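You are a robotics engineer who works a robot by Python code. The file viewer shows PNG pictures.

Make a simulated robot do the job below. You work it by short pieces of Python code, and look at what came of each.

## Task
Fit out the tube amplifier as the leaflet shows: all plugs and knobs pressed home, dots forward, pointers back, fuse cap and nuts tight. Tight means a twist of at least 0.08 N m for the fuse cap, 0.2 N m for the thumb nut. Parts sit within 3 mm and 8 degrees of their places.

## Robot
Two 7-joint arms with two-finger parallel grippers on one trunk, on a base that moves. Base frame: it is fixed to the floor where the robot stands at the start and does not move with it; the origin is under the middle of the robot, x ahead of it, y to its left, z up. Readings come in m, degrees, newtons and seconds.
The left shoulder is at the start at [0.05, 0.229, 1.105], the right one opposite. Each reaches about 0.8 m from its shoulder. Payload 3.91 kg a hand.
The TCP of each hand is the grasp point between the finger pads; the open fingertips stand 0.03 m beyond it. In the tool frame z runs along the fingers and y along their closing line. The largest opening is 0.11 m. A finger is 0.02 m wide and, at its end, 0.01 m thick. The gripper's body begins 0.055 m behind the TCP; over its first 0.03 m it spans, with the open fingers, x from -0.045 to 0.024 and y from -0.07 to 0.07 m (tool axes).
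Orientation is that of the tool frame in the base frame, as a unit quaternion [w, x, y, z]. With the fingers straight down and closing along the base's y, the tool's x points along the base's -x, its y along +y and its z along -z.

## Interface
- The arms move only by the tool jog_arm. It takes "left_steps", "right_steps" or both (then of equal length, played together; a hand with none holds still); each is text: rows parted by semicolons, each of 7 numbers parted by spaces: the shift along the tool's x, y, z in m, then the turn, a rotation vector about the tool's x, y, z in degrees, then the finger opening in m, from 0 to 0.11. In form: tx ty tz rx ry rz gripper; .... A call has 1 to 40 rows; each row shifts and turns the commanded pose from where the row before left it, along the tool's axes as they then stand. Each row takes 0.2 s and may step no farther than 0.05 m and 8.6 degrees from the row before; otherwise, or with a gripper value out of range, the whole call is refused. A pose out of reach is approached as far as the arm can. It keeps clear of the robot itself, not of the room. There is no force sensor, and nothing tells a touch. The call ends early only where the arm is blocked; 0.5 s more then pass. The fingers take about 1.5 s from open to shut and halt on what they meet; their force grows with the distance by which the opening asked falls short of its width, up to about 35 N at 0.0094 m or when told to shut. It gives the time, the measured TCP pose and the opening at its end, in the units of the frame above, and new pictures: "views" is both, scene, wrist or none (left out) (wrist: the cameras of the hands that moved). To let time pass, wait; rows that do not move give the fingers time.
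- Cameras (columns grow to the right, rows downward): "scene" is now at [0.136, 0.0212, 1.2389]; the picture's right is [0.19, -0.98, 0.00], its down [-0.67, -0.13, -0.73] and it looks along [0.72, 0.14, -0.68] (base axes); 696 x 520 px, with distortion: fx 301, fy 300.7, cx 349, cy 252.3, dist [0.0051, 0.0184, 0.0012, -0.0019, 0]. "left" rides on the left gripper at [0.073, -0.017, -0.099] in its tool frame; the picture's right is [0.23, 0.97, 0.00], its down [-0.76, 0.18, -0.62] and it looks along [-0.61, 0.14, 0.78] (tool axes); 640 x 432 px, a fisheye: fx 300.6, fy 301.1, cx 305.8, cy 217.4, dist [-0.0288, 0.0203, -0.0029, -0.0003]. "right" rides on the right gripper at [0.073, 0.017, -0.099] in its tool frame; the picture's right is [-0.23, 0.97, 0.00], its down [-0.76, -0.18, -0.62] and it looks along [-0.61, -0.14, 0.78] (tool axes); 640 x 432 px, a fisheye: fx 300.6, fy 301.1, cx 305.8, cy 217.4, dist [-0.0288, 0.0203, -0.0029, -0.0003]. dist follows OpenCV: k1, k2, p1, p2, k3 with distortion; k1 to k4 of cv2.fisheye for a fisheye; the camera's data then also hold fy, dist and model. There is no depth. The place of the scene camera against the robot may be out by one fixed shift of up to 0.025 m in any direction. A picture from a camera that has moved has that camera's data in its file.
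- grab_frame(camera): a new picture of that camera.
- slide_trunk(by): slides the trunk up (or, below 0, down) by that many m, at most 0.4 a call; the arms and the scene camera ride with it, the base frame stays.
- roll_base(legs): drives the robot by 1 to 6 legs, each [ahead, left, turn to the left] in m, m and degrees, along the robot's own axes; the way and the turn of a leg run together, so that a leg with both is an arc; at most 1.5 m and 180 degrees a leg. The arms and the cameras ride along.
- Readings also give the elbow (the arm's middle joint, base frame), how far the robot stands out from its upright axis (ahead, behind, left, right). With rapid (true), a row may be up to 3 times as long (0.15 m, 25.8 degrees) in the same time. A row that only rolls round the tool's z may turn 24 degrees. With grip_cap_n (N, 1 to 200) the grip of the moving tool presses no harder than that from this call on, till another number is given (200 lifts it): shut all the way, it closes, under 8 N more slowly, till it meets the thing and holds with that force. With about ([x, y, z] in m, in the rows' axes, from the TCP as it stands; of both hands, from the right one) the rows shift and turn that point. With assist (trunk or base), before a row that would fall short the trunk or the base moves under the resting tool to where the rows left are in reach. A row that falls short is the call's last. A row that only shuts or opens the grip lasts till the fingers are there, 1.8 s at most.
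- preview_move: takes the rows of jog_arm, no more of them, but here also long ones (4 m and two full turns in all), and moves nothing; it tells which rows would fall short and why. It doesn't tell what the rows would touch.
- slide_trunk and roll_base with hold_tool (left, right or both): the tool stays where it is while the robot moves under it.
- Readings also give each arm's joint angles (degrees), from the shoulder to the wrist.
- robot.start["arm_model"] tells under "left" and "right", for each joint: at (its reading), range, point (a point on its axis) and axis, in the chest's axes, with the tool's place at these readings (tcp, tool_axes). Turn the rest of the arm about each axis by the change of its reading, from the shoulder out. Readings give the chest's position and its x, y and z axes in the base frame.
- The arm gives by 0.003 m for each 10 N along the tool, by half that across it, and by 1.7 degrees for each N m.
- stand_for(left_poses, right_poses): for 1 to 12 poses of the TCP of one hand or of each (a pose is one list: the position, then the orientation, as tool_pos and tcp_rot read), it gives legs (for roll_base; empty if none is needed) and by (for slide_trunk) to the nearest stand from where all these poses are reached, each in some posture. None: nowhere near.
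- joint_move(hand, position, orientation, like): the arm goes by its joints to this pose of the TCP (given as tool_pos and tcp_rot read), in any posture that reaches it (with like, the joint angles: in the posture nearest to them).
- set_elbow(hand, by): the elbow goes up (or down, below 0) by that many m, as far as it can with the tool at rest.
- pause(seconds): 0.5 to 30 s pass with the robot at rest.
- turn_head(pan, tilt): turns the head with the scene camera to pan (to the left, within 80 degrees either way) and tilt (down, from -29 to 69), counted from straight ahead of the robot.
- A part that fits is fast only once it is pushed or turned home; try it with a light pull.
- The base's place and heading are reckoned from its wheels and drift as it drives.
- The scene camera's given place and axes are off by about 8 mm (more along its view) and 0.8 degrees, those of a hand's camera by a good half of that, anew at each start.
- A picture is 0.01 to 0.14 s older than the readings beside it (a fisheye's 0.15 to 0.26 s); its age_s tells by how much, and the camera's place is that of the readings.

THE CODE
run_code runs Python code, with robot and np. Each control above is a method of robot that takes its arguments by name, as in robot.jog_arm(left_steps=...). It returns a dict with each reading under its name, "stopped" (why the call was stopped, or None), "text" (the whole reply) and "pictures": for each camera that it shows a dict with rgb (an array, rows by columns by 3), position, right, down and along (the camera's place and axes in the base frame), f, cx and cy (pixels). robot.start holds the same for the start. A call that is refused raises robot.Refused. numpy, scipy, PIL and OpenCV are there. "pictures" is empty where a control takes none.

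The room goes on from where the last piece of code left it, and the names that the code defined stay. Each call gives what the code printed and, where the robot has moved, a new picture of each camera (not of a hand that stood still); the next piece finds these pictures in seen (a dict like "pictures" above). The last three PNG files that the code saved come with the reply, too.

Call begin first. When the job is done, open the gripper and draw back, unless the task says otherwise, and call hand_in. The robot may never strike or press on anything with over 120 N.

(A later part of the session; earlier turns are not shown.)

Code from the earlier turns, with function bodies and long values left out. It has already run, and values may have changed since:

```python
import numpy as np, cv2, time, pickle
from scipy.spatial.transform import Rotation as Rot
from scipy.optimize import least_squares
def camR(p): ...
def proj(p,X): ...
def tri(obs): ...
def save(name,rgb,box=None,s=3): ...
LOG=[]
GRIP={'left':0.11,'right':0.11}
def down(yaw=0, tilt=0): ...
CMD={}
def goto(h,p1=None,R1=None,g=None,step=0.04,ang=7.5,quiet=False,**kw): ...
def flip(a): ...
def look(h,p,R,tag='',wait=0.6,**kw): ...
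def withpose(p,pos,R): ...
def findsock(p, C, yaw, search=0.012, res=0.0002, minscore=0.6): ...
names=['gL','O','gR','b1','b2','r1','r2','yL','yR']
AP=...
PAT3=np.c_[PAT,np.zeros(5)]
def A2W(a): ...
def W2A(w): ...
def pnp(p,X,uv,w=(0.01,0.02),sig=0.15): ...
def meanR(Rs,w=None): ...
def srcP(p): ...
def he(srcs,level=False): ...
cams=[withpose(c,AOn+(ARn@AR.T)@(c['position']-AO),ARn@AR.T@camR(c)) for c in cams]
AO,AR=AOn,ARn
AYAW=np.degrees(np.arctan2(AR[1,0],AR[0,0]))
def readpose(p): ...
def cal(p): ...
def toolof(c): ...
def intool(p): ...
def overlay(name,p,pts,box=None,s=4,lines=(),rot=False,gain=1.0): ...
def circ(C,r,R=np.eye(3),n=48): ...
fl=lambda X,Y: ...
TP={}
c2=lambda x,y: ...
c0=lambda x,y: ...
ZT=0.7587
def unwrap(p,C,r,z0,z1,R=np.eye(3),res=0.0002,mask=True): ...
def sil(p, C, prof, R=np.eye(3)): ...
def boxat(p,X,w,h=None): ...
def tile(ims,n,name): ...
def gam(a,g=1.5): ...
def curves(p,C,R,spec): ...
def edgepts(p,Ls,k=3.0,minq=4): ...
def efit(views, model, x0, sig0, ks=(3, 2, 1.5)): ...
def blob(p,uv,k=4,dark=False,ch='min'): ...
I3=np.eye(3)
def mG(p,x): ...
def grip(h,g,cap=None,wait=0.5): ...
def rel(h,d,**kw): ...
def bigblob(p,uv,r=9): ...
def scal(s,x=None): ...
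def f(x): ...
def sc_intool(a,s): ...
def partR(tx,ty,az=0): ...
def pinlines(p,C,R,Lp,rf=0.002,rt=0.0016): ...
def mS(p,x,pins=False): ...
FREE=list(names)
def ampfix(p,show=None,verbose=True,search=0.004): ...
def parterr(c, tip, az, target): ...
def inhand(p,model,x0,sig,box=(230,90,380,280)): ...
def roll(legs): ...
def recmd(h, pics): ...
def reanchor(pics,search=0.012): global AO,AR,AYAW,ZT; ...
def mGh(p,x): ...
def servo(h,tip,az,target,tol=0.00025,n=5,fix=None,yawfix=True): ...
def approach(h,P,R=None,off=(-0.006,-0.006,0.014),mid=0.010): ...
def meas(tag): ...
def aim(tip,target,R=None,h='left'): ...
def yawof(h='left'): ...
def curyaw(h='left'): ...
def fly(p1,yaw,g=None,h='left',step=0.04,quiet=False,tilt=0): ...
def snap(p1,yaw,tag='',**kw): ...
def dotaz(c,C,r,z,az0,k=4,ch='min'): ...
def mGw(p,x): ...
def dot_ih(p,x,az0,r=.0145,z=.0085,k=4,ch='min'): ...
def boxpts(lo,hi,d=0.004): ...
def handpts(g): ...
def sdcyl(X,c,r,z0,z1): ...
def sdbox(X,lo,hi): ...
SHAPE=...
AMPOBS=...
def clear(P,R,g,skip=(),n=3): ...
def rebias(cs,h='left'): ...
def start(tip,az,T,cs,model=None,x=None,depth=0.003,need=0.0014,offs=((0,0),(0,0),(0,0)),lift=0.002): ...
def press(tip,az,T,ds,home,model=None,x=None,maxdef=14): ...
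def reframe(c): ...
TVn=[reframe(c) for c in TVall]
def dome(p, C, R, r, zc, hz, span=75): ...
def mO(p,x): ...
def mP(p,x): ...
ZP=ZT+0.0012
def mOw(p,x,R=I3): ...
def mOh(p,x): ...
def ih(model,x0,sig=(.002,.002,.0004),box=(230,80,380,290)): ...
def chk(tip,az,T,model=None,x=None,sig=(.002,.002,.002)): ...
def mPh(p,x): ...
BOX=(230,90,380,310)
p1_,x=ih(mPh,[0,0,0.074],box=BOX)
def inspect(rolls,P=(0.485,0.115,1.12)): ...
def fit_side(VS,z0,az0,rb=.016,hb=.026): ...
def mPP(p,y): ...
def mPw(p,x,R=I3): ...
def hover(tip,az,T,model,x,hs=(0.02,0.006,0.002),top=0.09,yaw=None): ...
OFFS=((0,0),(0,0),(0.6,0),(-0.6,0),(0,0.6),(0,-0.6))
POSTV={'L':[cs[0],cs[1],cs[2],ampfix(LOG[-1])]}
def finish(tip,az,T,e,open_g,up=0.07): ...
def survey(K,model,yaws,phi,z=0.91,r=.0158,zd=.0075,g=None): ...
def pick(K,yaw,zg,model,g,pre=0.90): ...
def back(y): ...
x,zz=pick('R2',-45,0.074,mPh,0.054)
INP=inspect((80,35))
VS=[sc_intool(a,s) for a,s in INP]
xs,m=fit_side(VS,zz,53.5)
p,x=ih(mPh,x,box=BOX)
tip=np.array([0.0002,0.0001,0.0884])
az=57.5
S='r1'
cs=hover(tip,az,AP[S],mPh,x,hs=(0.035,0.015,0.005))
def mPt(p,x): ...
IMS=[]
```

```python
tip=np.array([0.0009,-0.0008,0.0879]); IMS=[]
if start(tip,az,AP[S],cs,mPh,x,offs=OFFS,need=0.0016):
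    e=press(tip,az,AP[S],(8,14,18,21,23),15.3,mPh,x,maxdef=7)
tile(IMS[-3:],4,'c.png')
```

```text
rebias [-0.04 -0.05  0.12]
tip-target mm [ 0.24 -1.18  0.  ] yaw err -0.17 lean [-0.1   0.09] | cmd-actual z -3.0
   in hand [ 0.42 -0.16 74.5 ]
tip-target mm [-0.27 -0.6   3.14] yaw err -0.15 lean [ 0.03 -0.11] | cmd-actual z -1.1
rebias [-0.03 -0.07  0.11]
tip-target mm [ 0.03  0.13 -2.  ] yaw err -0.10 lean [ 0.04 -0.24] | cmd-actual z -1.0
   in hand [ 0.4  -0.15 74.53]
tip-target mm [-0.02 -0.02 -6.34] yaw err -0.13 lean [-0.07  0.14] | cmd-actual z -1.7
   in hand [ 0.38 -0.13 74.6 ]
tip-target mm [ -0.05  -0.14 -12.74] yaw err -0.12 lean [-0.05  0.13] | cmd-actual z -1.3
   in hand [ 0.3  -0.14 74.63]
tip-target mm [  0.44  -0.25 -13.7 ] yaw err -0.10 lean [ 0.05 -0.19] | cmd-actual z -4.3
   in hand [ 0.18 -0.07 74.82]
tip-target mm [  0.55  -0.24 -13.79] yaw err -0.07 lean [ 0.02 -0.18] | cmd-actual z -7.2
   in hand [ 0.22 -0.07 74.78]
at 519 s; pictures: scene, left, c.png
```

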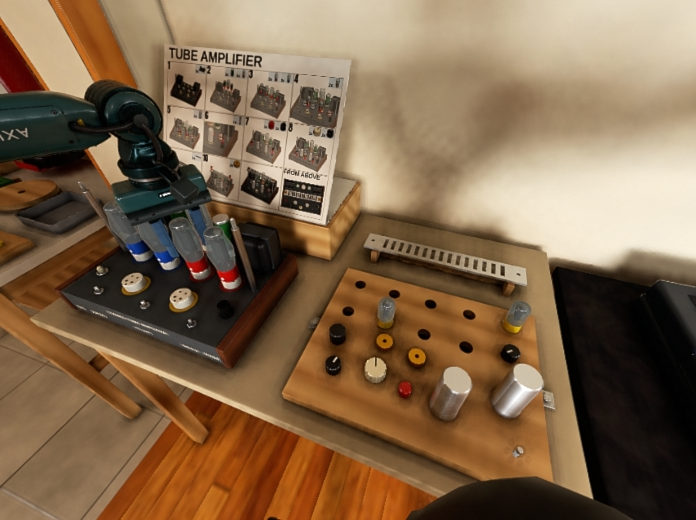

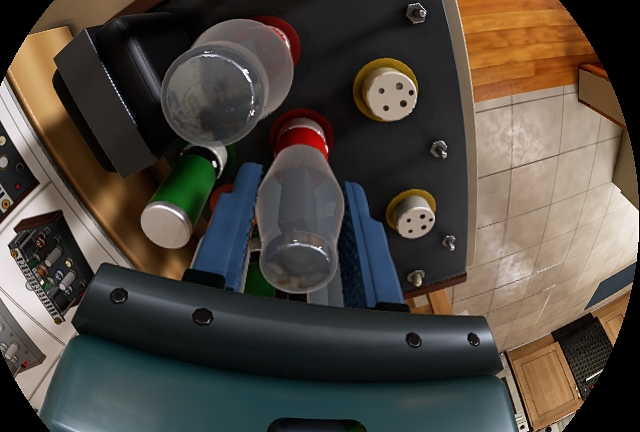

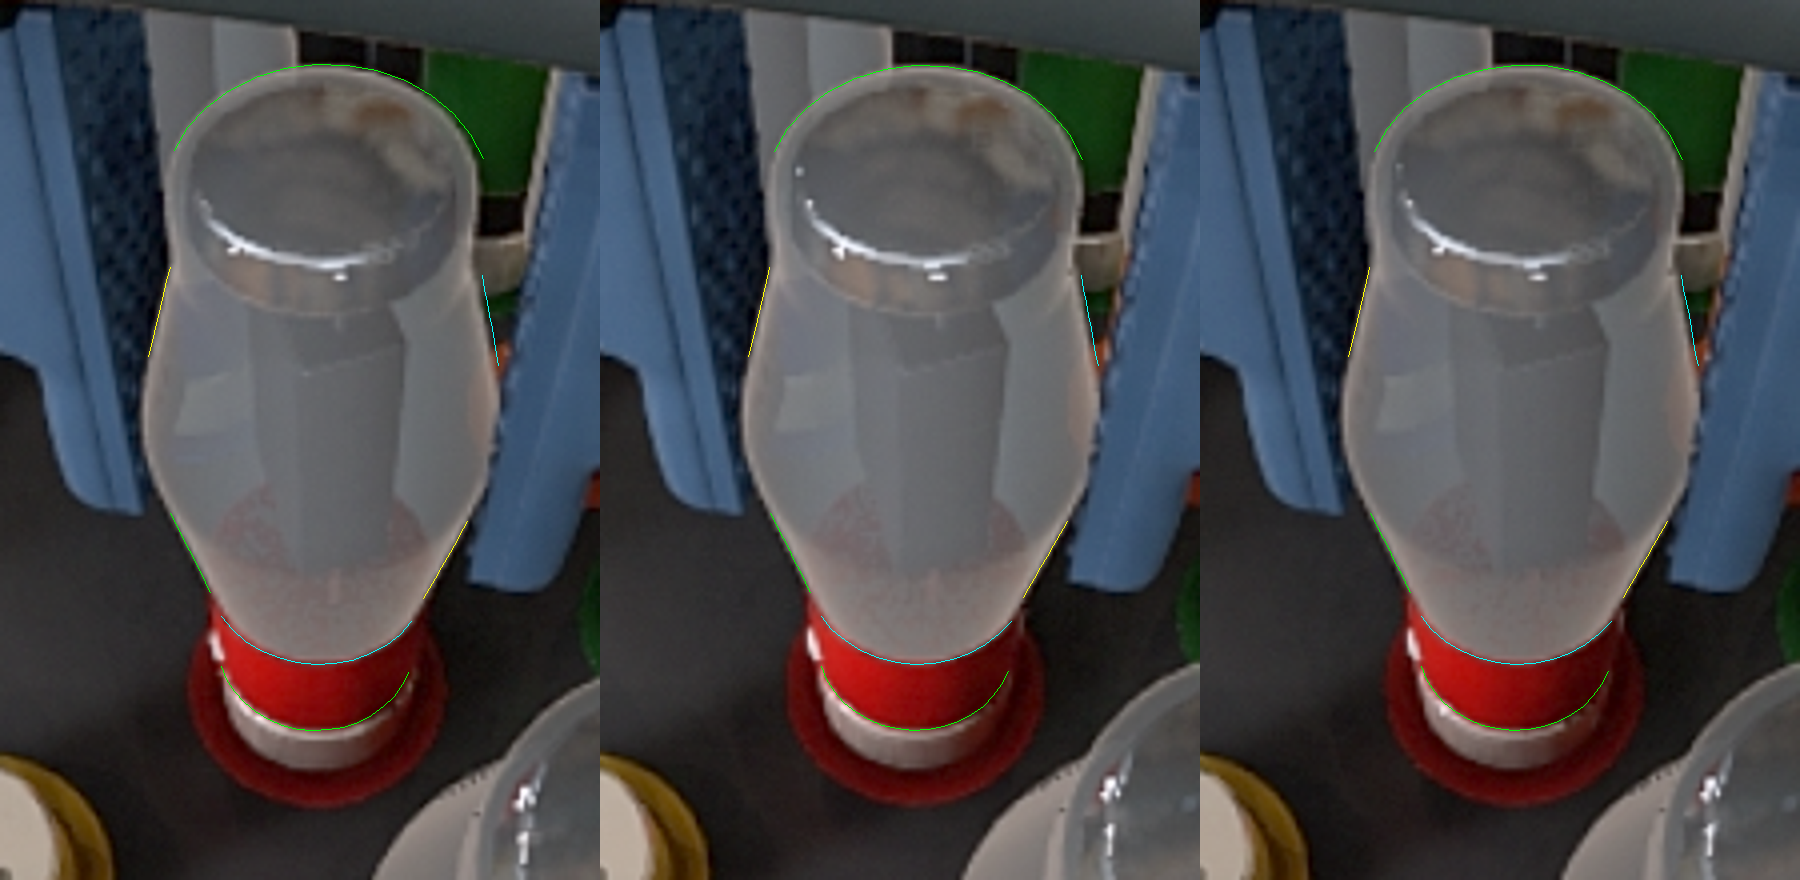

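```python
e=press(tip,az,AP[S],(23,),15.3,maxdef=7)
finish(tip,az,AP[S],e,0.049); FREE.remove(S); AMPOBS[S]=(AP[S][:2],SHAPE['B'])
goto('left',[*CMD['left'][0][:2],1.02],quiet=True)
FV=[]
def alook(a,d,t=0,g=None,via=None):
    P=A2W(np.array(a)/1000); R=down(AYAW+d,t); g=GRIP['left'] if g is None else g
    cl=clear(P,R,g,n=1); assert cl[0][0]>8,cl
    # check the straight way
    p0,R0=CMD['left']; rv=Rot.from_matrix(R0.T@R).as_rotvec()
    for s in np.linspace(0.1,0.9,9):
        cl=clear(p0+(P-p0)*s,R0@Rot.from_rotvec(rv*s).as_matrix(),max(g,GRIP['left']),n=1); assert cl[0][0]>5,(s,cl)
    p=look('left',P,R,'front',quiet=True,g=g,step=0.03); c=ampfix(p); return c
FV.append(alook([-95,0,170],20,0,g=0.08))
FV.append(alook([-95,0,70],10,20))
FV.append(alook([-90,-70,70],10,20))
FV.append(alook([-90,70,70],20,20))
for i in(1,2,3): save('abc'[i-1]+'.png',gam(flip(FV[i]['rgb']),1.3),(130,140,560,432),3.5)
```

```text
tip-target mm [  0.61  -0.19 -13.81] yaw err -0.05 lean [-0.01 -0.21] | cmd-actual z -9.2
tip-target mm [  0.52  -0.35 -13.86] yaw err -0.09 lean [ 0.06 -0.08] | cmd-actual z 2.4
PULL moved -0.04 mm
gap 0.0494
used ['yL', 'yR'] rms 0.03 dx [ 0.4 -0.1  0.7] [-0.   -0.04  0.01]
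used ['yL', 'yR'] rms 0.06 dx [ 1.  -0.7 -0.1] [-0.1  -0.02  0.02]
used ['yL', 'yR'] rms 0.10 dx [-0.3 -0.  -0.3] [-0.02  0.02 -0.04]
used ['yL', 'yR'] rms 0.10 dx [ 0.2  0.3 -0.1] [ 0.01 -0.01 -0.02]
at 534 s; pictures: scene, left, a.png, b.png, c.png
```

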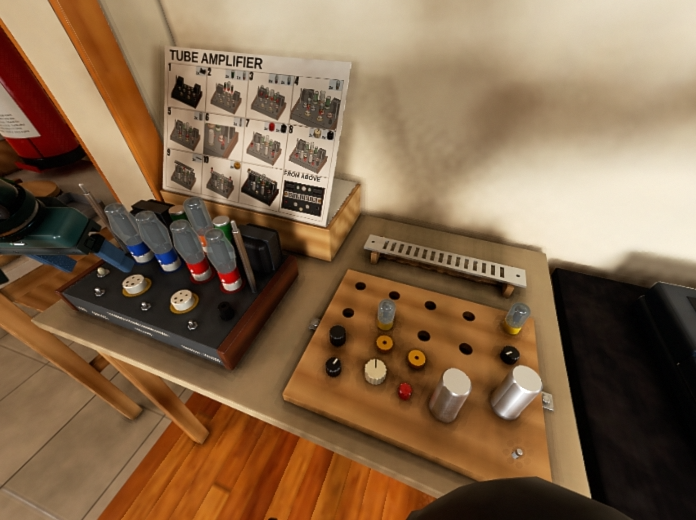

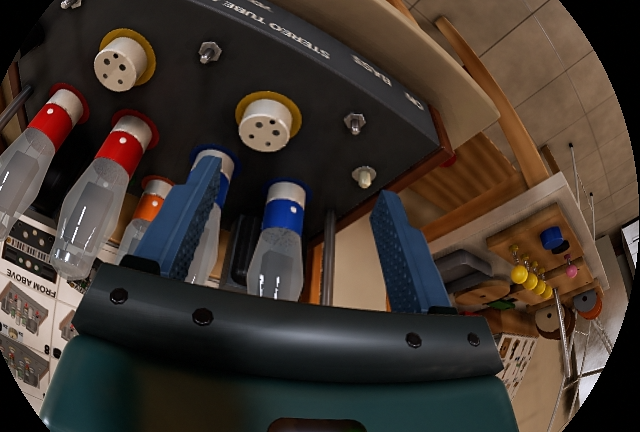

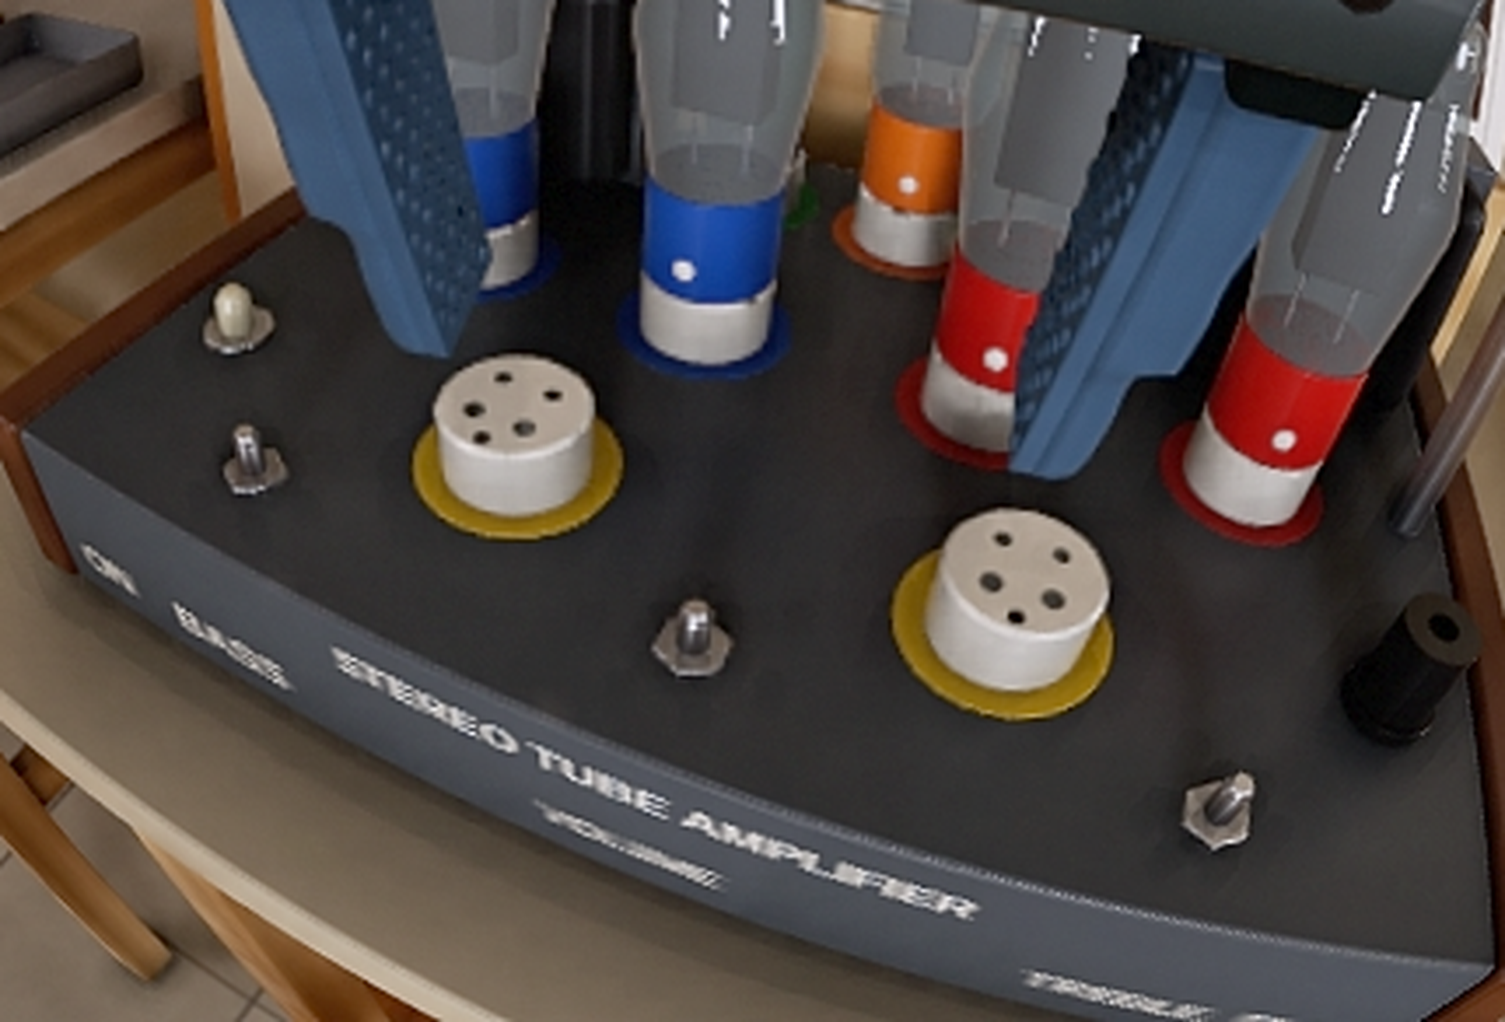

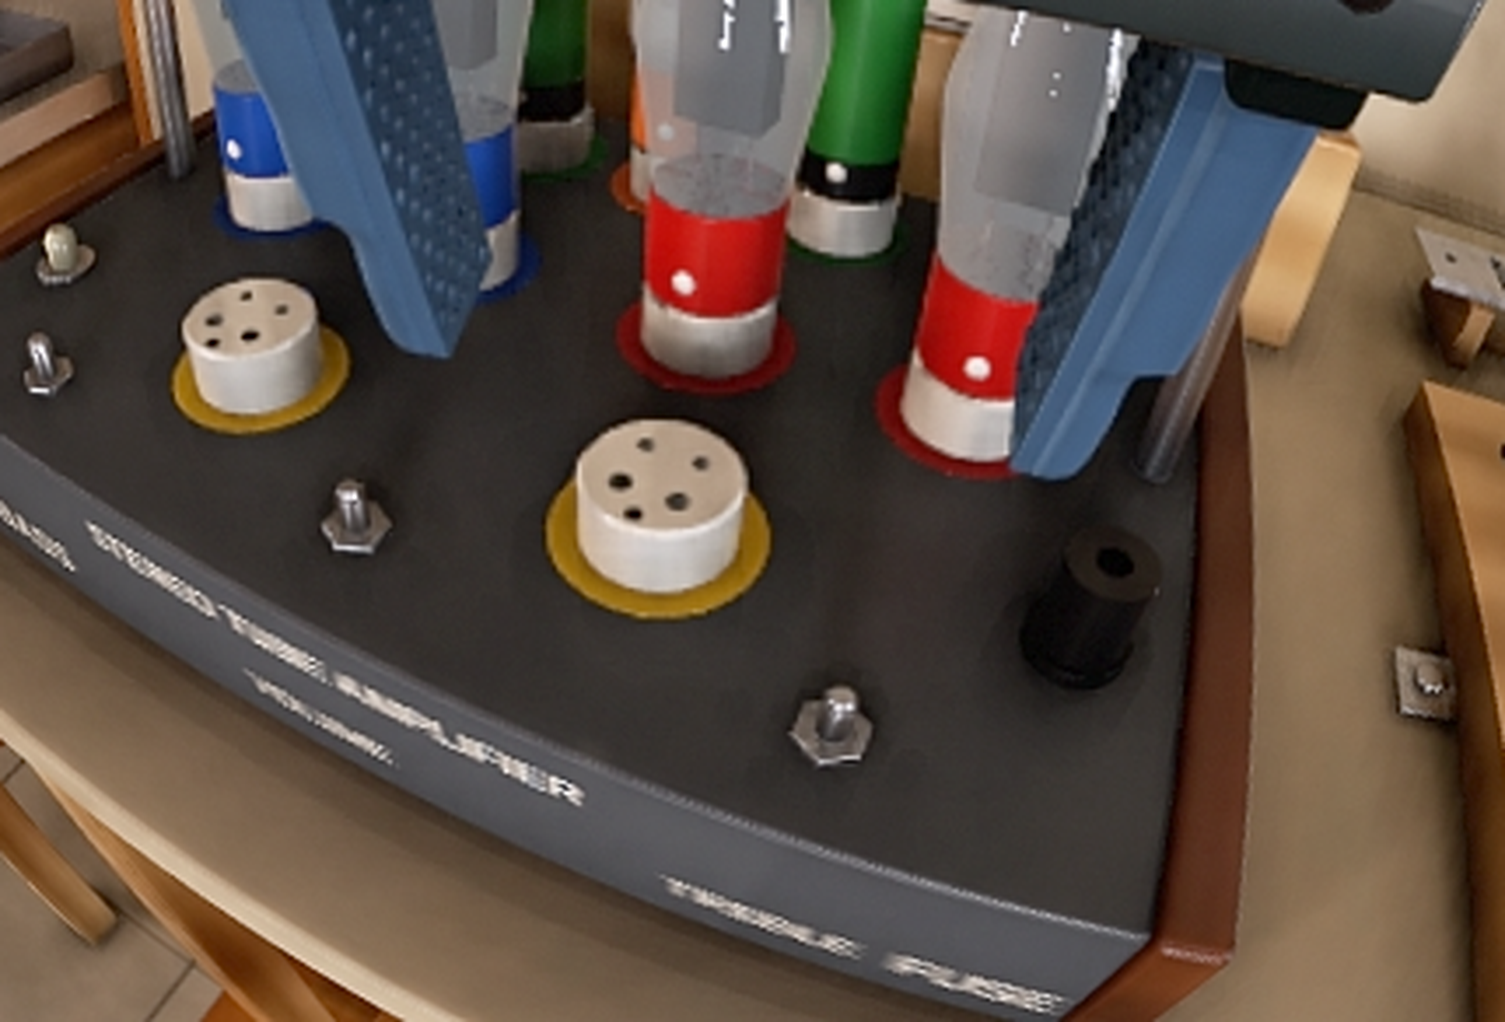

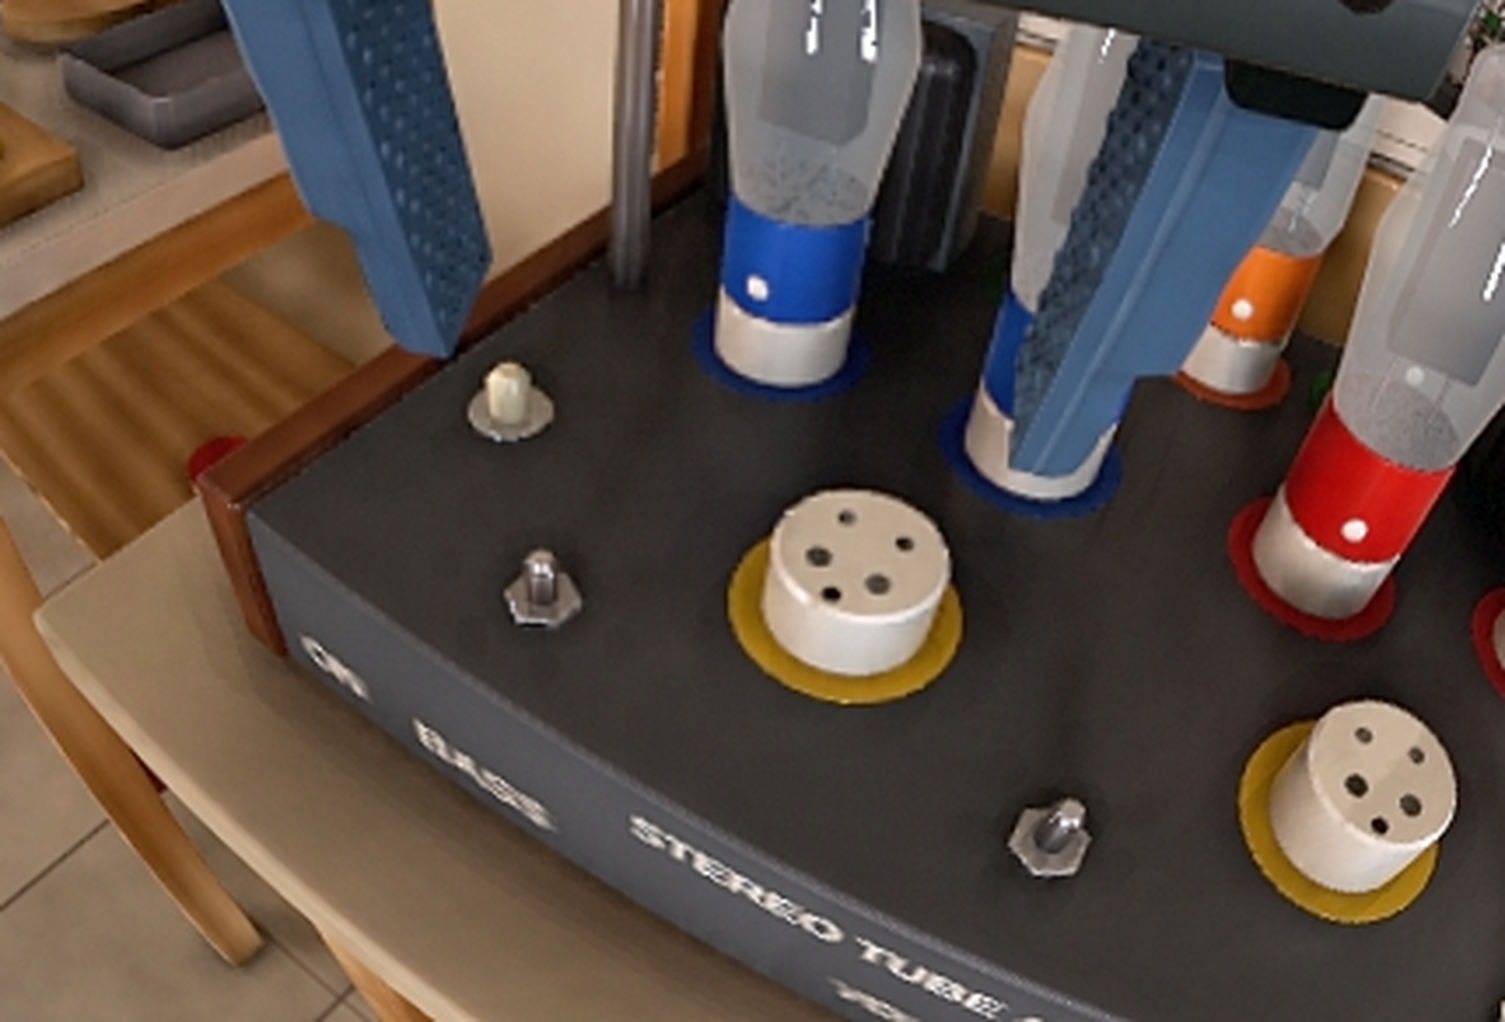

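```python
camsn=[reframe(c) for c in cams]
VV=[camsn[i] for i in (7,8,9,10,11,12,13,14,15)]+FV
def acurves(p,a,spec): return curves(p,A2W(a),AR,spec)
for n in ('yL','yR','r1','b2','r2','b1'):
    m=lambda p,x:acurves(p,AP[n]+[x[0],x[1],0],[('c',x[2],x[3],-110,110),('c',x[4],x[5],-70,70)])
    x,inf=efit(VV,m,[0,0,.0222 if n[0]=='y' else .0212,-.0158,.0165,-.0155],[.0003,.0003,.002,.002,.002,.002]); print(n,(x*1000).round(2),inf['med'],inf['n'])
for n in ('b1','b2','r1','r2','O','gR'):
    o=[]
    for c in FV:
        X=A2W(AP[n]+[-.0162 if n[0]!='g' else -.0146,0,.008]); u=proj(c,X)[0]
        if 8<u[0]<632 and 8<u[1]<420:
            b,q=blob(c,u,3)
            if q>35: o.append((c,b))
    if len(o)>1: X,e=tri(o); print(n,((W2A(X)-AP[n])*1000).round(2),e)
ims=[]
def hexa(a,r,z): 
    t=np.radians(np.arange(0,361,60)); V=np.c_[r*np.cos(t),r*np.sin(t),0*t+z]+[a[0],a[1],0]
    return [A2W(V[i]+np.linspace(.2,.8,3)[:,None]*(V[i+1]-V[i])) for i in range(6)]
SH={}
for n,a,vs in (('shL',(-.096,.098),[1,2,3]),('shM',(-.093,0),[1,2,3]),('shR',(-.096,-.098),[1,2,0])):
    m=lambda p,x:acurves(p,[x[0],x[1],0],[('s',x[2],-.012,x[2],-.005)])+dome(p,A2W([x[0],x[1],0]),AR,x[2],x[3],.0015,60)+hexa(x,x[4],x[5])
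    V=[FV[i] for i in vs]+[camsn[i] for i in (11,13,14)]
    x,inf=efit(V,m,[*a,.0028,-.0045,.0075,-.0145],[.001,.001,.001,.002,.001,.002]); print(n,(x*1000).round(2),inf['med']); SH[n]=x
    ims+=[overlay(None,c,[],boxat(c,A2W([*a,-.01]),44),8,lines=m(c,x),rot=True,gain=1.4) for c in V[:5]]
tile(ims,5,'a.png')
```

```text
yL [ -0.09  -0.04  22.14 -15.92  16.04 -15.94] 0.13 571
yR [ -0.11  -0.02  22.05 -15.98  15.87 -16.02] 0.12 453
r1 [ -0.05  -0.    22.16 -16.18  16.08 -15.95] 0.13 519
b2 [ -0.22  -0.01  22.16 -16.07  16.03 -15.87] 0.13 557
r2 [ -0.12   0.04  22.13 -16.23  15.96 -16.14] 0.12 443
b1 [ -0.25  -0.13  22.13 -16.05  15.97 -15.83] 0.13 546
b1 [-16.18   0.49   9.22] [0.0, 0.0, 0.1]
b2 [-16.04   0.16   8.97] [0.0, 0.0]
r1 [-15.95   0.73   8.89] [0.1, 0.1, 0.1, 0.0]
r2 [-15.83   0.34   8.63] [0.0, 0.1, 0.1, 0.1]
O [-15.31  -0.05   8.64] [0.1, 0.1, 0.3]
gR [-14.15   0.05   8.75] [0.2, 0.2]
shL [-96.63  97.89   1.84  -3.5    7.56 -14.06] 0.25
shM [-93.38  -0.21   2.07  -3.66   7.39 -13.97] 0.24
shR [-96.27 -98.04   1.97  -3.64   7.33 -13.9 ] 0.14
at 534 s; pictures: a.png
```

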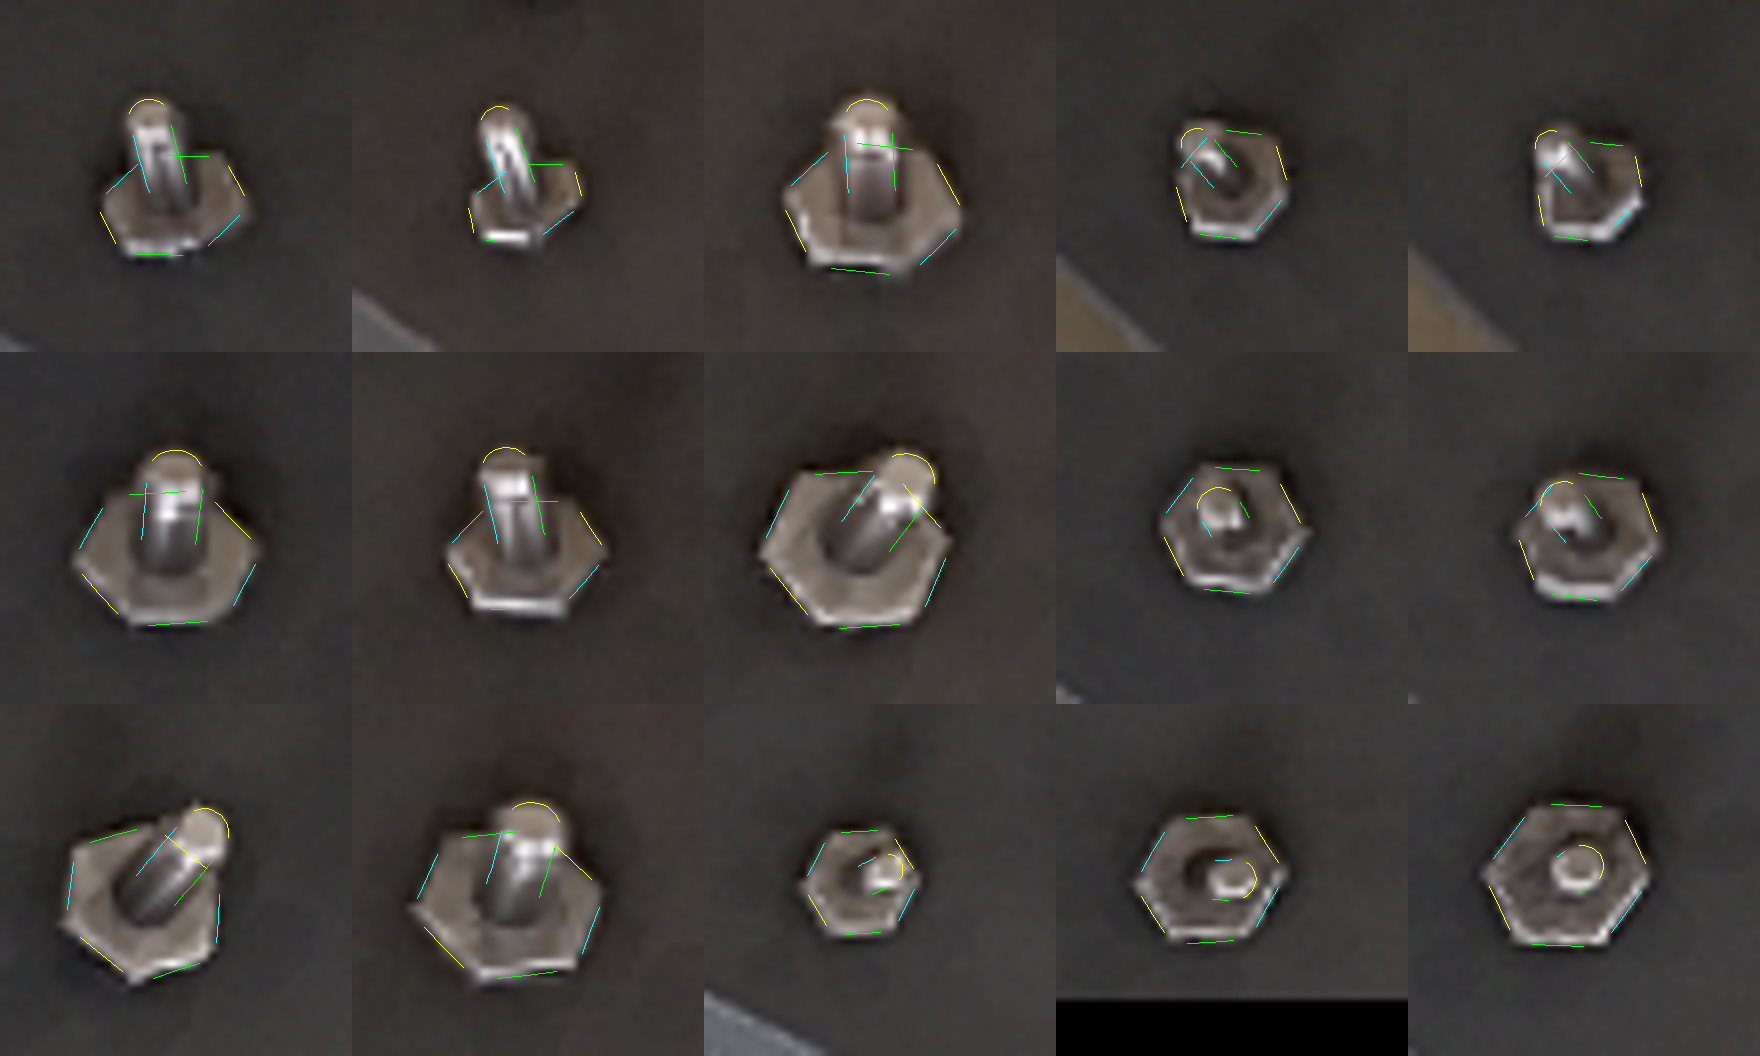

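```python
ims=[]
m=lambda p,x:acurves(p,[x[0],x[1],0],[('s',x[2],-.012,x[2],-.005),('c',x[4],x[5],-130,130)])+dome(p,A2W([x[0],x[1],0]),AR,x[2],x[3],.003,60)
V=[FV[1],FV[3],camsn[8],camsn[11]]+POSTV['L'][1:]
x,inf=efit(V,m,[-.06,.136,.004,-.0045,.009,-.0145],[.001,.001,.001,.002,.001,.002]); print('lamp',(x*1000).round(2),inf['med'])
ims+=[overlay(None,c,[],boxat(c,A2W([-.06,.136,-.01]),50),7,lines=m(c,x),rot=True,gain=1.4) for c in V[:5]]
m=lambda p,x:acurves(p,[x[0],x[1],0],[('c',x[2],x[3],-180,180),('c',x[4],x[3],-180,180)])
V=[FV[1],FV[2],camsn[11],POSTV['R'][2],POSTV['R'][3],camsn[2],camsn[4]]
x,inf=efit(V,m,[-.06,-.136,.008,.007,.003],[.001,.001,.001,.002,.001]); print('fuse',(x*1000).round(2),inf['med'])
ims+=[overlay(None,c,[],boxat(c,A2W([-.06,-.136,0]),70),5,lines=m(c,x),rot=True,gain=2.2) for c in V[:5]]
for sgn,V in ((1,POSTV['L']+[camsn[8]]),(-1,POSTV['R']+[camsn[4]])):
    m=lambda p,x:acurves(p,[x[0],x[1],0],[('s',x[2],.06,x[2],.115),('s',x[4],x[3]+.003,x[4],x[5]-.002),('c',x[2],x[3],-60,60),('c',x[4]-.0008,x[5],130,230)])
    x,inf=efit(V,m,[0,sgn*.148,.005,.1195,.003,.134],[.001,.001,.001,.002,.001,.002],ks=(6,4,2)); print('post',(x*1000).round(2),inf['med'])
    ims+=[overlay(None,c,[],boxat(c,A2W([0,sgn*.148,.125]),116),3,lines=m(c,x),rot=True,gain=1.3) for c in V[:5]]
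tile(ims,5,'a.png')
```

```text
lamp [-60.17 136.13   4.46  -5.61   9.24 -14.14] 0.14
fuse [ -59.96 -136.09    9.13    7.76    3.49] 0.13
post [  0.29 147.7    5.18 119.27   3.15 134.84] 0.21
post [   0.37 -148.45    5.04  118.93    2.94  136.03] 0.38
at 534 s; pictures: a.png
```

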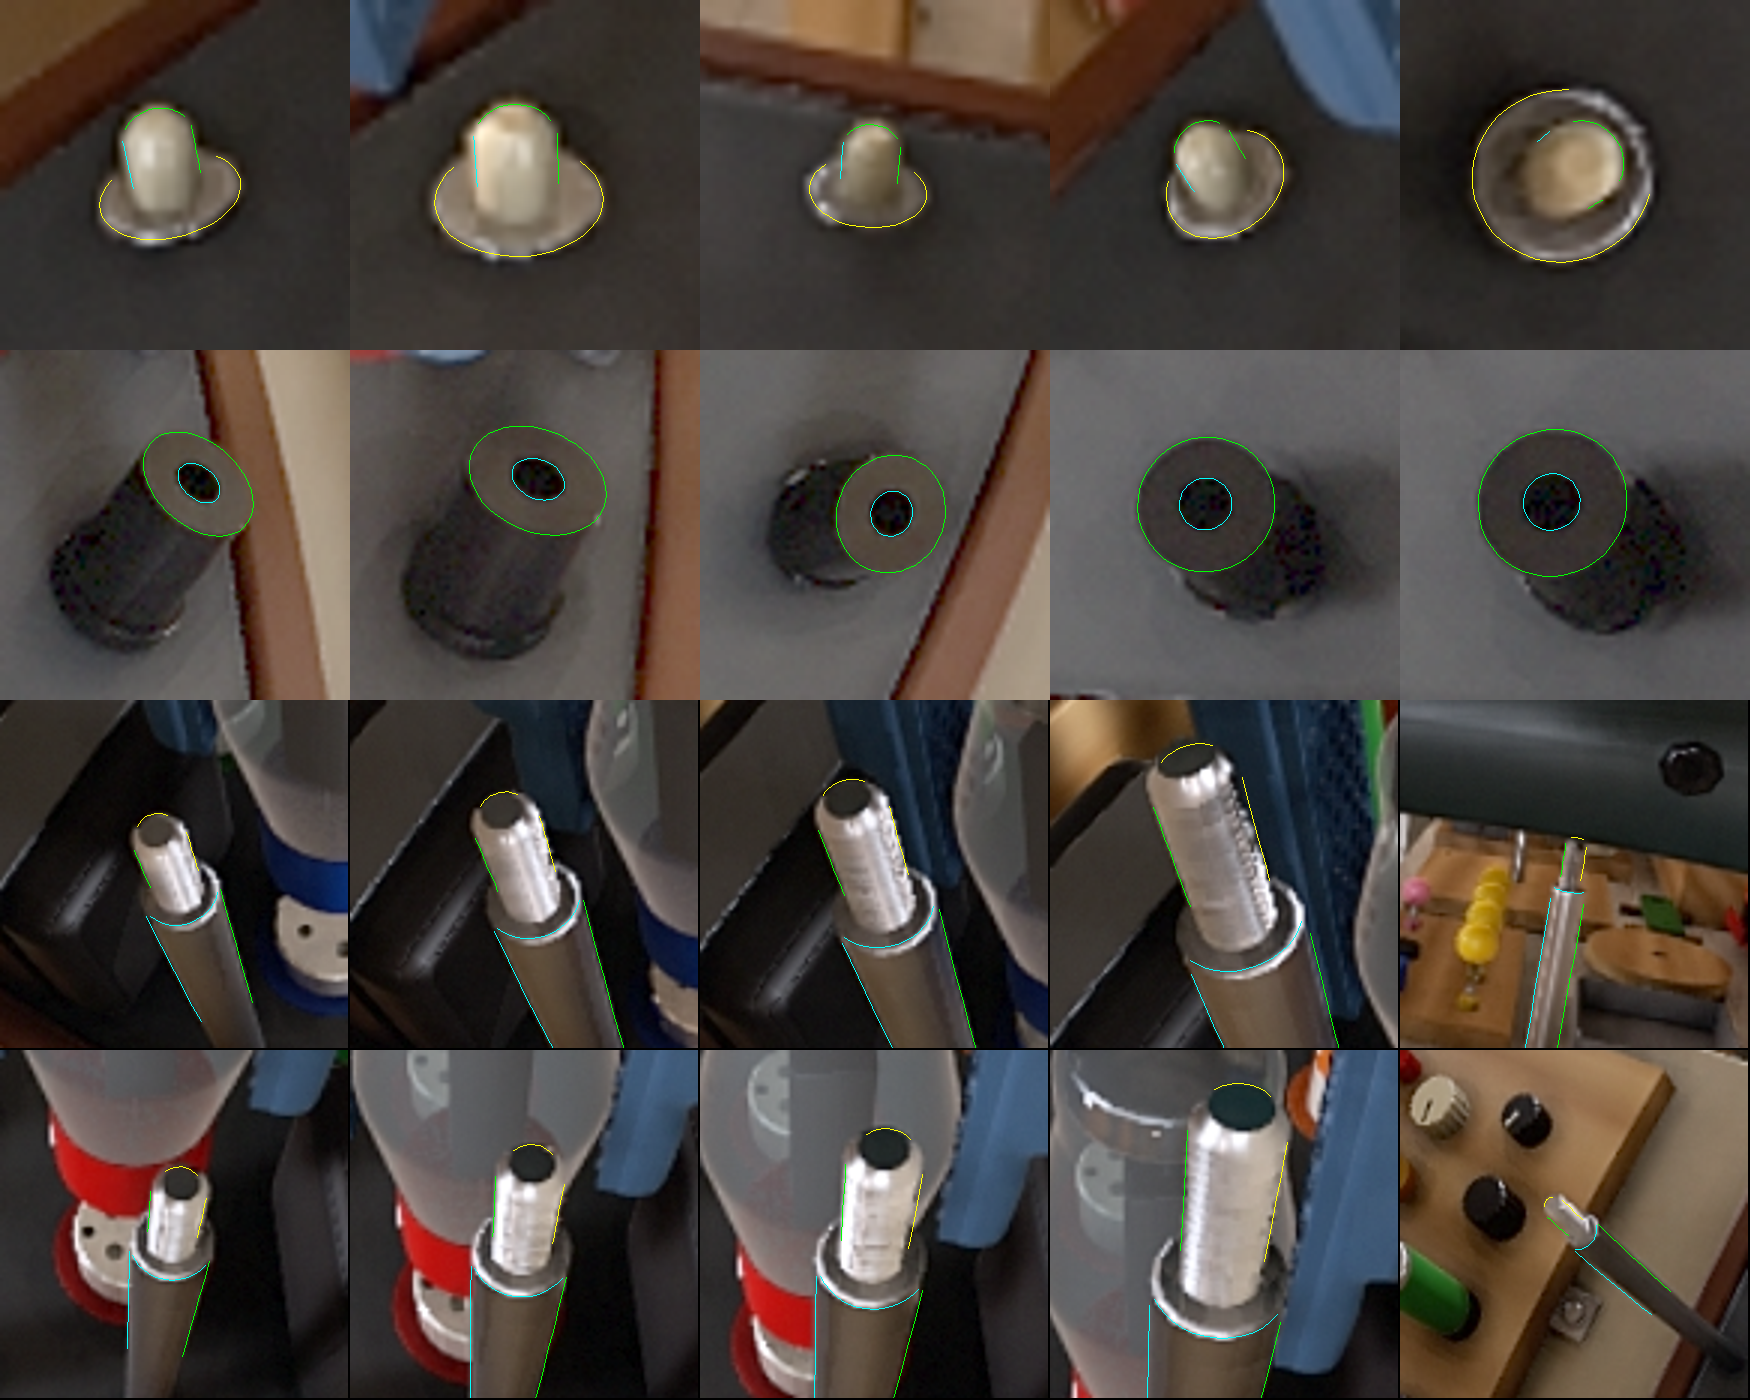

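```python
lib15=r'''
TG=dict(shL=np.array([-.0961,.098,0]),shM=np.array([-.0931,0,0]),shR=np.array([-.0961,-.098,0]),lamp=np.array([-.060,.136,0]),fuse=np.array([-.060,-.136,0]),pL=np.array([0,.148,0]),pR=np.array([0,-.148,0]))
COVERED=set(); HELD=[]   # HELD: (r,z0,z1) cylinders along the tool's z
def acurves(p,a,spec): return curves(p,A2W(a),AR,spec)
def hexa(a,r,z):
    t=np.radians(np.arange(0,361,60)); V=np.c_[r*np.cos(t),r*np.sin(t),0*t+z]+[a[0],a[1],0]
    return [A2W(V[i]+np.linspace(.2,.8,3)[:,None]*(V[i+1]-V[i])) for i in range(6)]
def landmarks(c):
    L=[]
    for n in names:
        L+=acurves(c,AP[n],[('c',.02213,-.01605,-180,180)])
        if n not in COVERED:
            L+=acurves(c,AP[n],[('c',.016,-.01595,-70,70)])
            if n not in FREE and n[0] in 'brO': L+=acurves(c,AP[n],[('c',.0159,.0,-55,55)])
    for n in('shL','shM','shR'):
        if n not in COVERED: L+=hexa(TG[n],.0074,-.014)
    if 'lamp' not in COVERED: L+=acurves(c,TG['lamp'],[('c',.00924,-.01414,-130,130)])
    if 'fuse' not in COVERED: L+=acurves(c,TG['fuse'],[('c',.00913,.00776,-180,180),('c',.0035,.00776,-180,180)])
    return L
def visible(c,X):
    P,R=toolof(c); d=c['position']-X; D=np.linalg.norm(d,axis=1); t=np.r_[np.arange(0.004,0.16,0.003),np.arange(0.16,0.33,0.005)]
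    W=(X[:,None]+d[:,None]/D[:,None,None]*np.minimum(t[None,:,None],D[:,None,None]-0.02)).reshape(-1,3); A=W2A(W); T=(W-P)@R; T[:,1]=np.abs(T[:,1]); h=c['gap']/2
    far=np.tile(t,len(X))>0.012; m=np.where(far,0.001,-0.0012)
    hit=np.zeros(len(W),bool)
    for k,(cc,sh) in AMPOBS.items():
        for r,a,b in sh: hit|=sdcyl(A,cc,r,a,b)<m
    B=A.copy(); B[:,1]=np.abs(B[:,1]); hit|=sdbox(B,[.04,.081,-.02],[.096,.156,.058])<0
    hit|=sdbox(T,[-.011,h,-.056],[.011,h+.018,.03])<0.001; hit|=sdbox(T,[-.016,h,-.056],[.016,h+.026,-.04])<0.001; hit|=sdbox(T,[-.045,-.1,-.125],[.026,.08,-.055])<0.001
    for s in HELD: hit|=(sdcyl(T,(0,0),*s) if len(s)==3 else sdbox((W-P)@R,*s))<0.0015
    u=proj(c,X); return ~hit.reshape(len(X),-1).any(1)&(np.hypot(u[:,0]-306,u[:,1]-217)<320)
def ampfix(p,verbose=True,search=0.004,holes=True,show=None):
    c=cal(p); X=[];U=[];used=[]
    for n in (FREE if holes else []):
        C=A2W(AP[n]); u=proj(c,C)[0]
        if not(10<u[0]<630 and 10<u[1]<300): continue
        r=findsock(c,C,AYAW,search=search,minscore=0.82)
        if r: X.append(A2W(AP[n]+PAT3));U.append(r[0]);used.append(n)
    L=landmarks(c); E=np.vstack(L); vis=visible(c,E); R0=camR(c); x=np.zeros(6)
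    c['sq']=np.sqrt(c['rgb'].astype(np.float32)/255)*255
    mk=lambda x:withpose(c,c['position']+x[:3],Rot.from_rotvec(x[3:]).as_matrix()@R0)
    for k in (3.5,2,1.2):
        V,N,w=edgepts(mk(x),L,k); w=w*vis; ok=w>0
        def f(y):
            q=mk(y); r=[((proj(q,E[ok])-V[ok])*N[ok]).sum(1)*w[ok]/0.35] if ok.any() else []
            if X: r.append((proj(q,np.vstack(X))-np.vstack(U)).ravel()/0.15)
            return np.concatenate(r+[np.zeros(1)])
        s=least_squares(lambda y:np.r_[(lambda r:np.sign(r)*np.sqrt(np.log1p((r/1.5)**2))*1.5)(f(y)),y[:3]/0.0007,y[3:]/0.0015],x,x_scale=0.001); x=s.x
    q=mk(x); del q['sq']; r=f(x); q['rms']=float(np.median(np.abs(r[:max(1,ok.sum())]))*0.35); q['dx']=x; q['n']=int(ok.sum())
    if verbose: print('used',used,q['n'],'med %.2f'%q['rms'],'dx',(x[:3]*1000).round(1),np.degrees(x[3:]).round(2))
    if show: overlay(show,q,E[ok],(60,0,580,320),3,rot=True,gain=1.3)
    return q
'''
old_ampfix=ampfix
open('lib15.py','w').write(lib15); exec(lib15)
for c in FV:
    q=LOG[c['i']]; t=time.time(); a=ampfix(q,holes=False); Pt=toolof(c)[0]+toolof(c)[1]@[0,0,0.07]; Pa=toolof(a)[0]+toolof(a)[1]@[0,0,0.07]; print(((Pa-Pt)*1000).round(2),round(time.time()-t,1))
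HELD[:]=[(.021,-.032,.074)]
for i in (240,242,244):
    q=LOG[i]; c=old_ampfix(q,verbose=False); a=ampfix(q,holes=False,show='a.png'); Pt=toolof(c)[0]+toolof(c)[1]@[0,0,0.07]; Pa=toolof(a)[0]+toolof(a)[1]@[0,0,0.07]; print(((Pa-Pt)*1000).round(2))
HELD[:]=[]
```

```text
used [] 411 med 0.16 dx [ 0.1 -0.   0.8] [ 0.01 -0.11 -0.01]
[-0.01  0.02  0.22] 0.3
used [] 439 med 0.17 dx [ 0.9 -0.3 -0.1] [-0.15 -0.07 -0.08]
[0.05 0.06 0.07] 0.3
used [] 429 med 0.18 dx [-0.7  0.5 -0.4] [-0.12 -0.08 -0.15]
[-0.13  0.08  0.11] 0.3
used [] 362 med 0.16 dx [ 0.5  0.9 -0.1] [-0.12  0.06 -0.17]
[ 0.31 -0.03 -0.26] 0.3
used [] 189 med 0.17 dx [ 0.2 -0.4  0.6] [-0.01 -0.04 -0.06]
[ 0.11 -0.09  0.23]
used [] 185 med 0.17 dx [ 0.  -0.1 -0.7] [-0.09 -0.   -0.07]
[ 0.12 -0.06  0.18]
used [] 187 med 0.10 dx [ 0.1 -0.1 -0.7] [-0.1  -0.   -0.04]
[ 0.15 -0.11  0.28]
at 534 s; pictures: a.png
```

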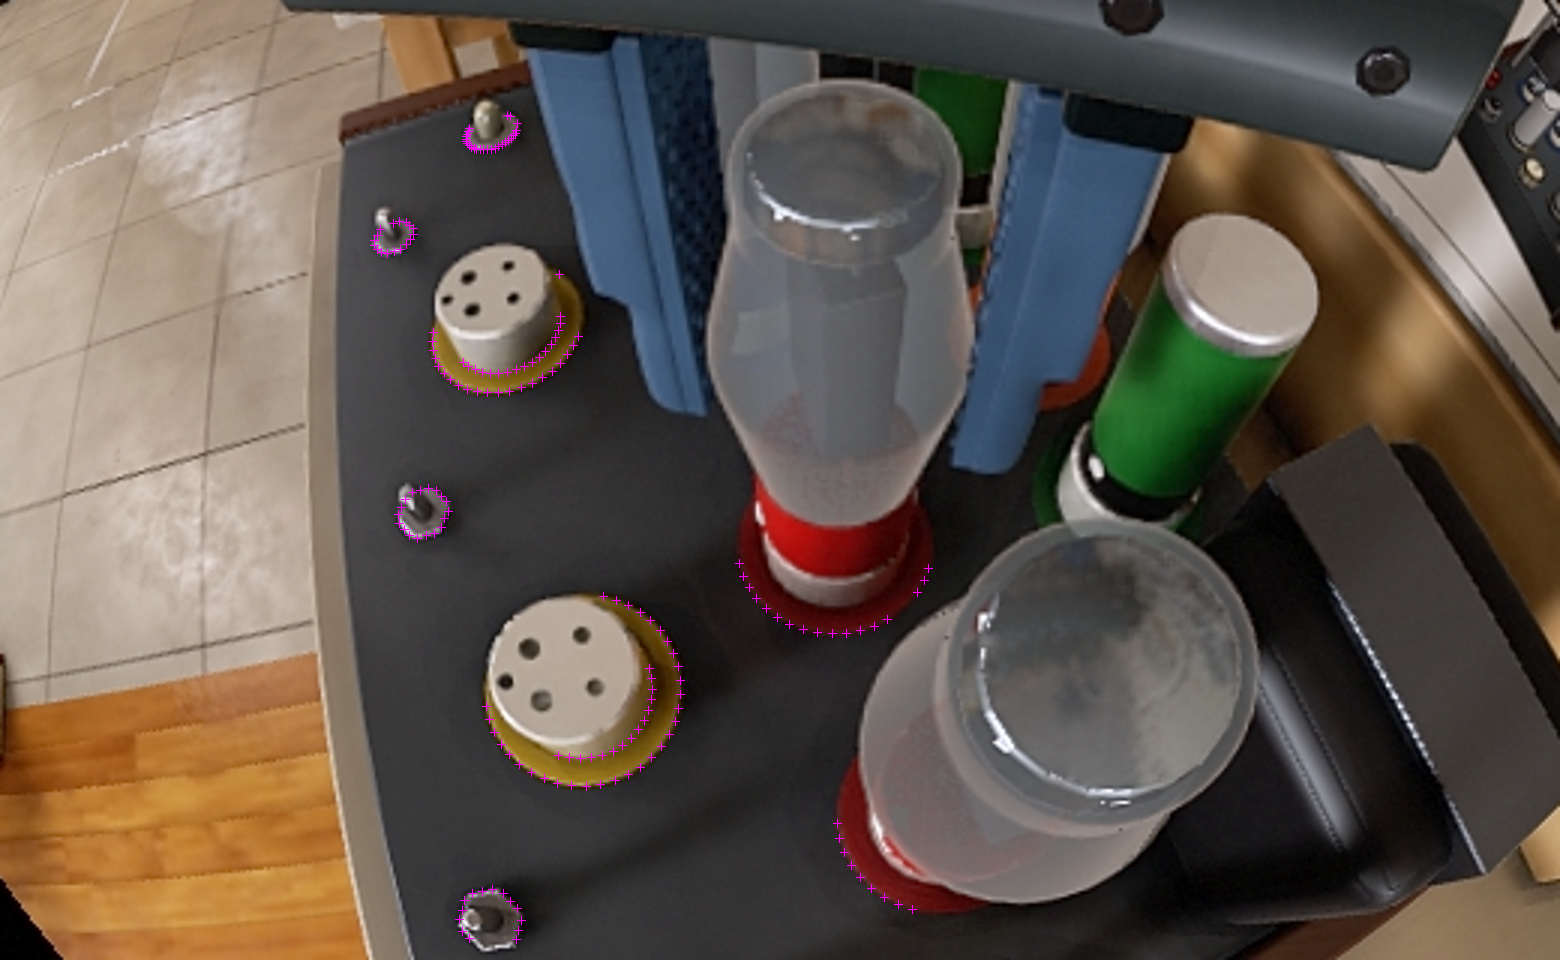

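```python
goto('left',A2W([-0.11,0.07,0.2]),down(AYAW+20),quiet=True,step=0.03)
fly([0.60,0.18,1.02],60,g=0.046)
G=TP['Y1']; fly([G[0],G[1],0.93],80)
VY=[snap([G[0],G[1],0.865],y,quiet=True) for y in (82,20,140,100)]
def mY(p,x):
    C=[x[0],x[1],ZP]; return curves(p,C,I3,[('c',x[2],0,-70,70),('c',x[2]+.0003,x[6],-55,55),('s',x[3],0.022,x[3],0.042)])+dome(p,C,I3,x[3],x[4],x[5])
V=VY+[TVn[i] for i in (0,1,2,5)]
xY,inf=efit(V,mY,[G[0],G[1],.0137,.0138,.05,.009,.014],[.003,.003,.002,.002,.01,.01,.005],ks=(4,3,2,1.5)); print(xY*1000,inf['med'])
tile([overlay(None,c,[],boxat(c,[xY[0],xY[1],ZT+.03],100),4,rot=True,gain=1.3,lines=mY(c,xY)) for c in V],4,'a.png')
```

```text
at [0.6007 0.1785 1.0202] yaw 60.0 q [97.8, 44.6, -79.2, 115.5, -77.8, 102.1, -47.4]
at [0.6666 0.0443 0.9315] yaw 80.0 q [89.7, 18.2, -87.2, 92.1, -90.0, 92.7, -26.0]
[664.8098  44.4804  12.972   13.6824  52.1896   5.7691  17.979 ] 0.43
at 549 s; pictures: scene, left, a.png
```

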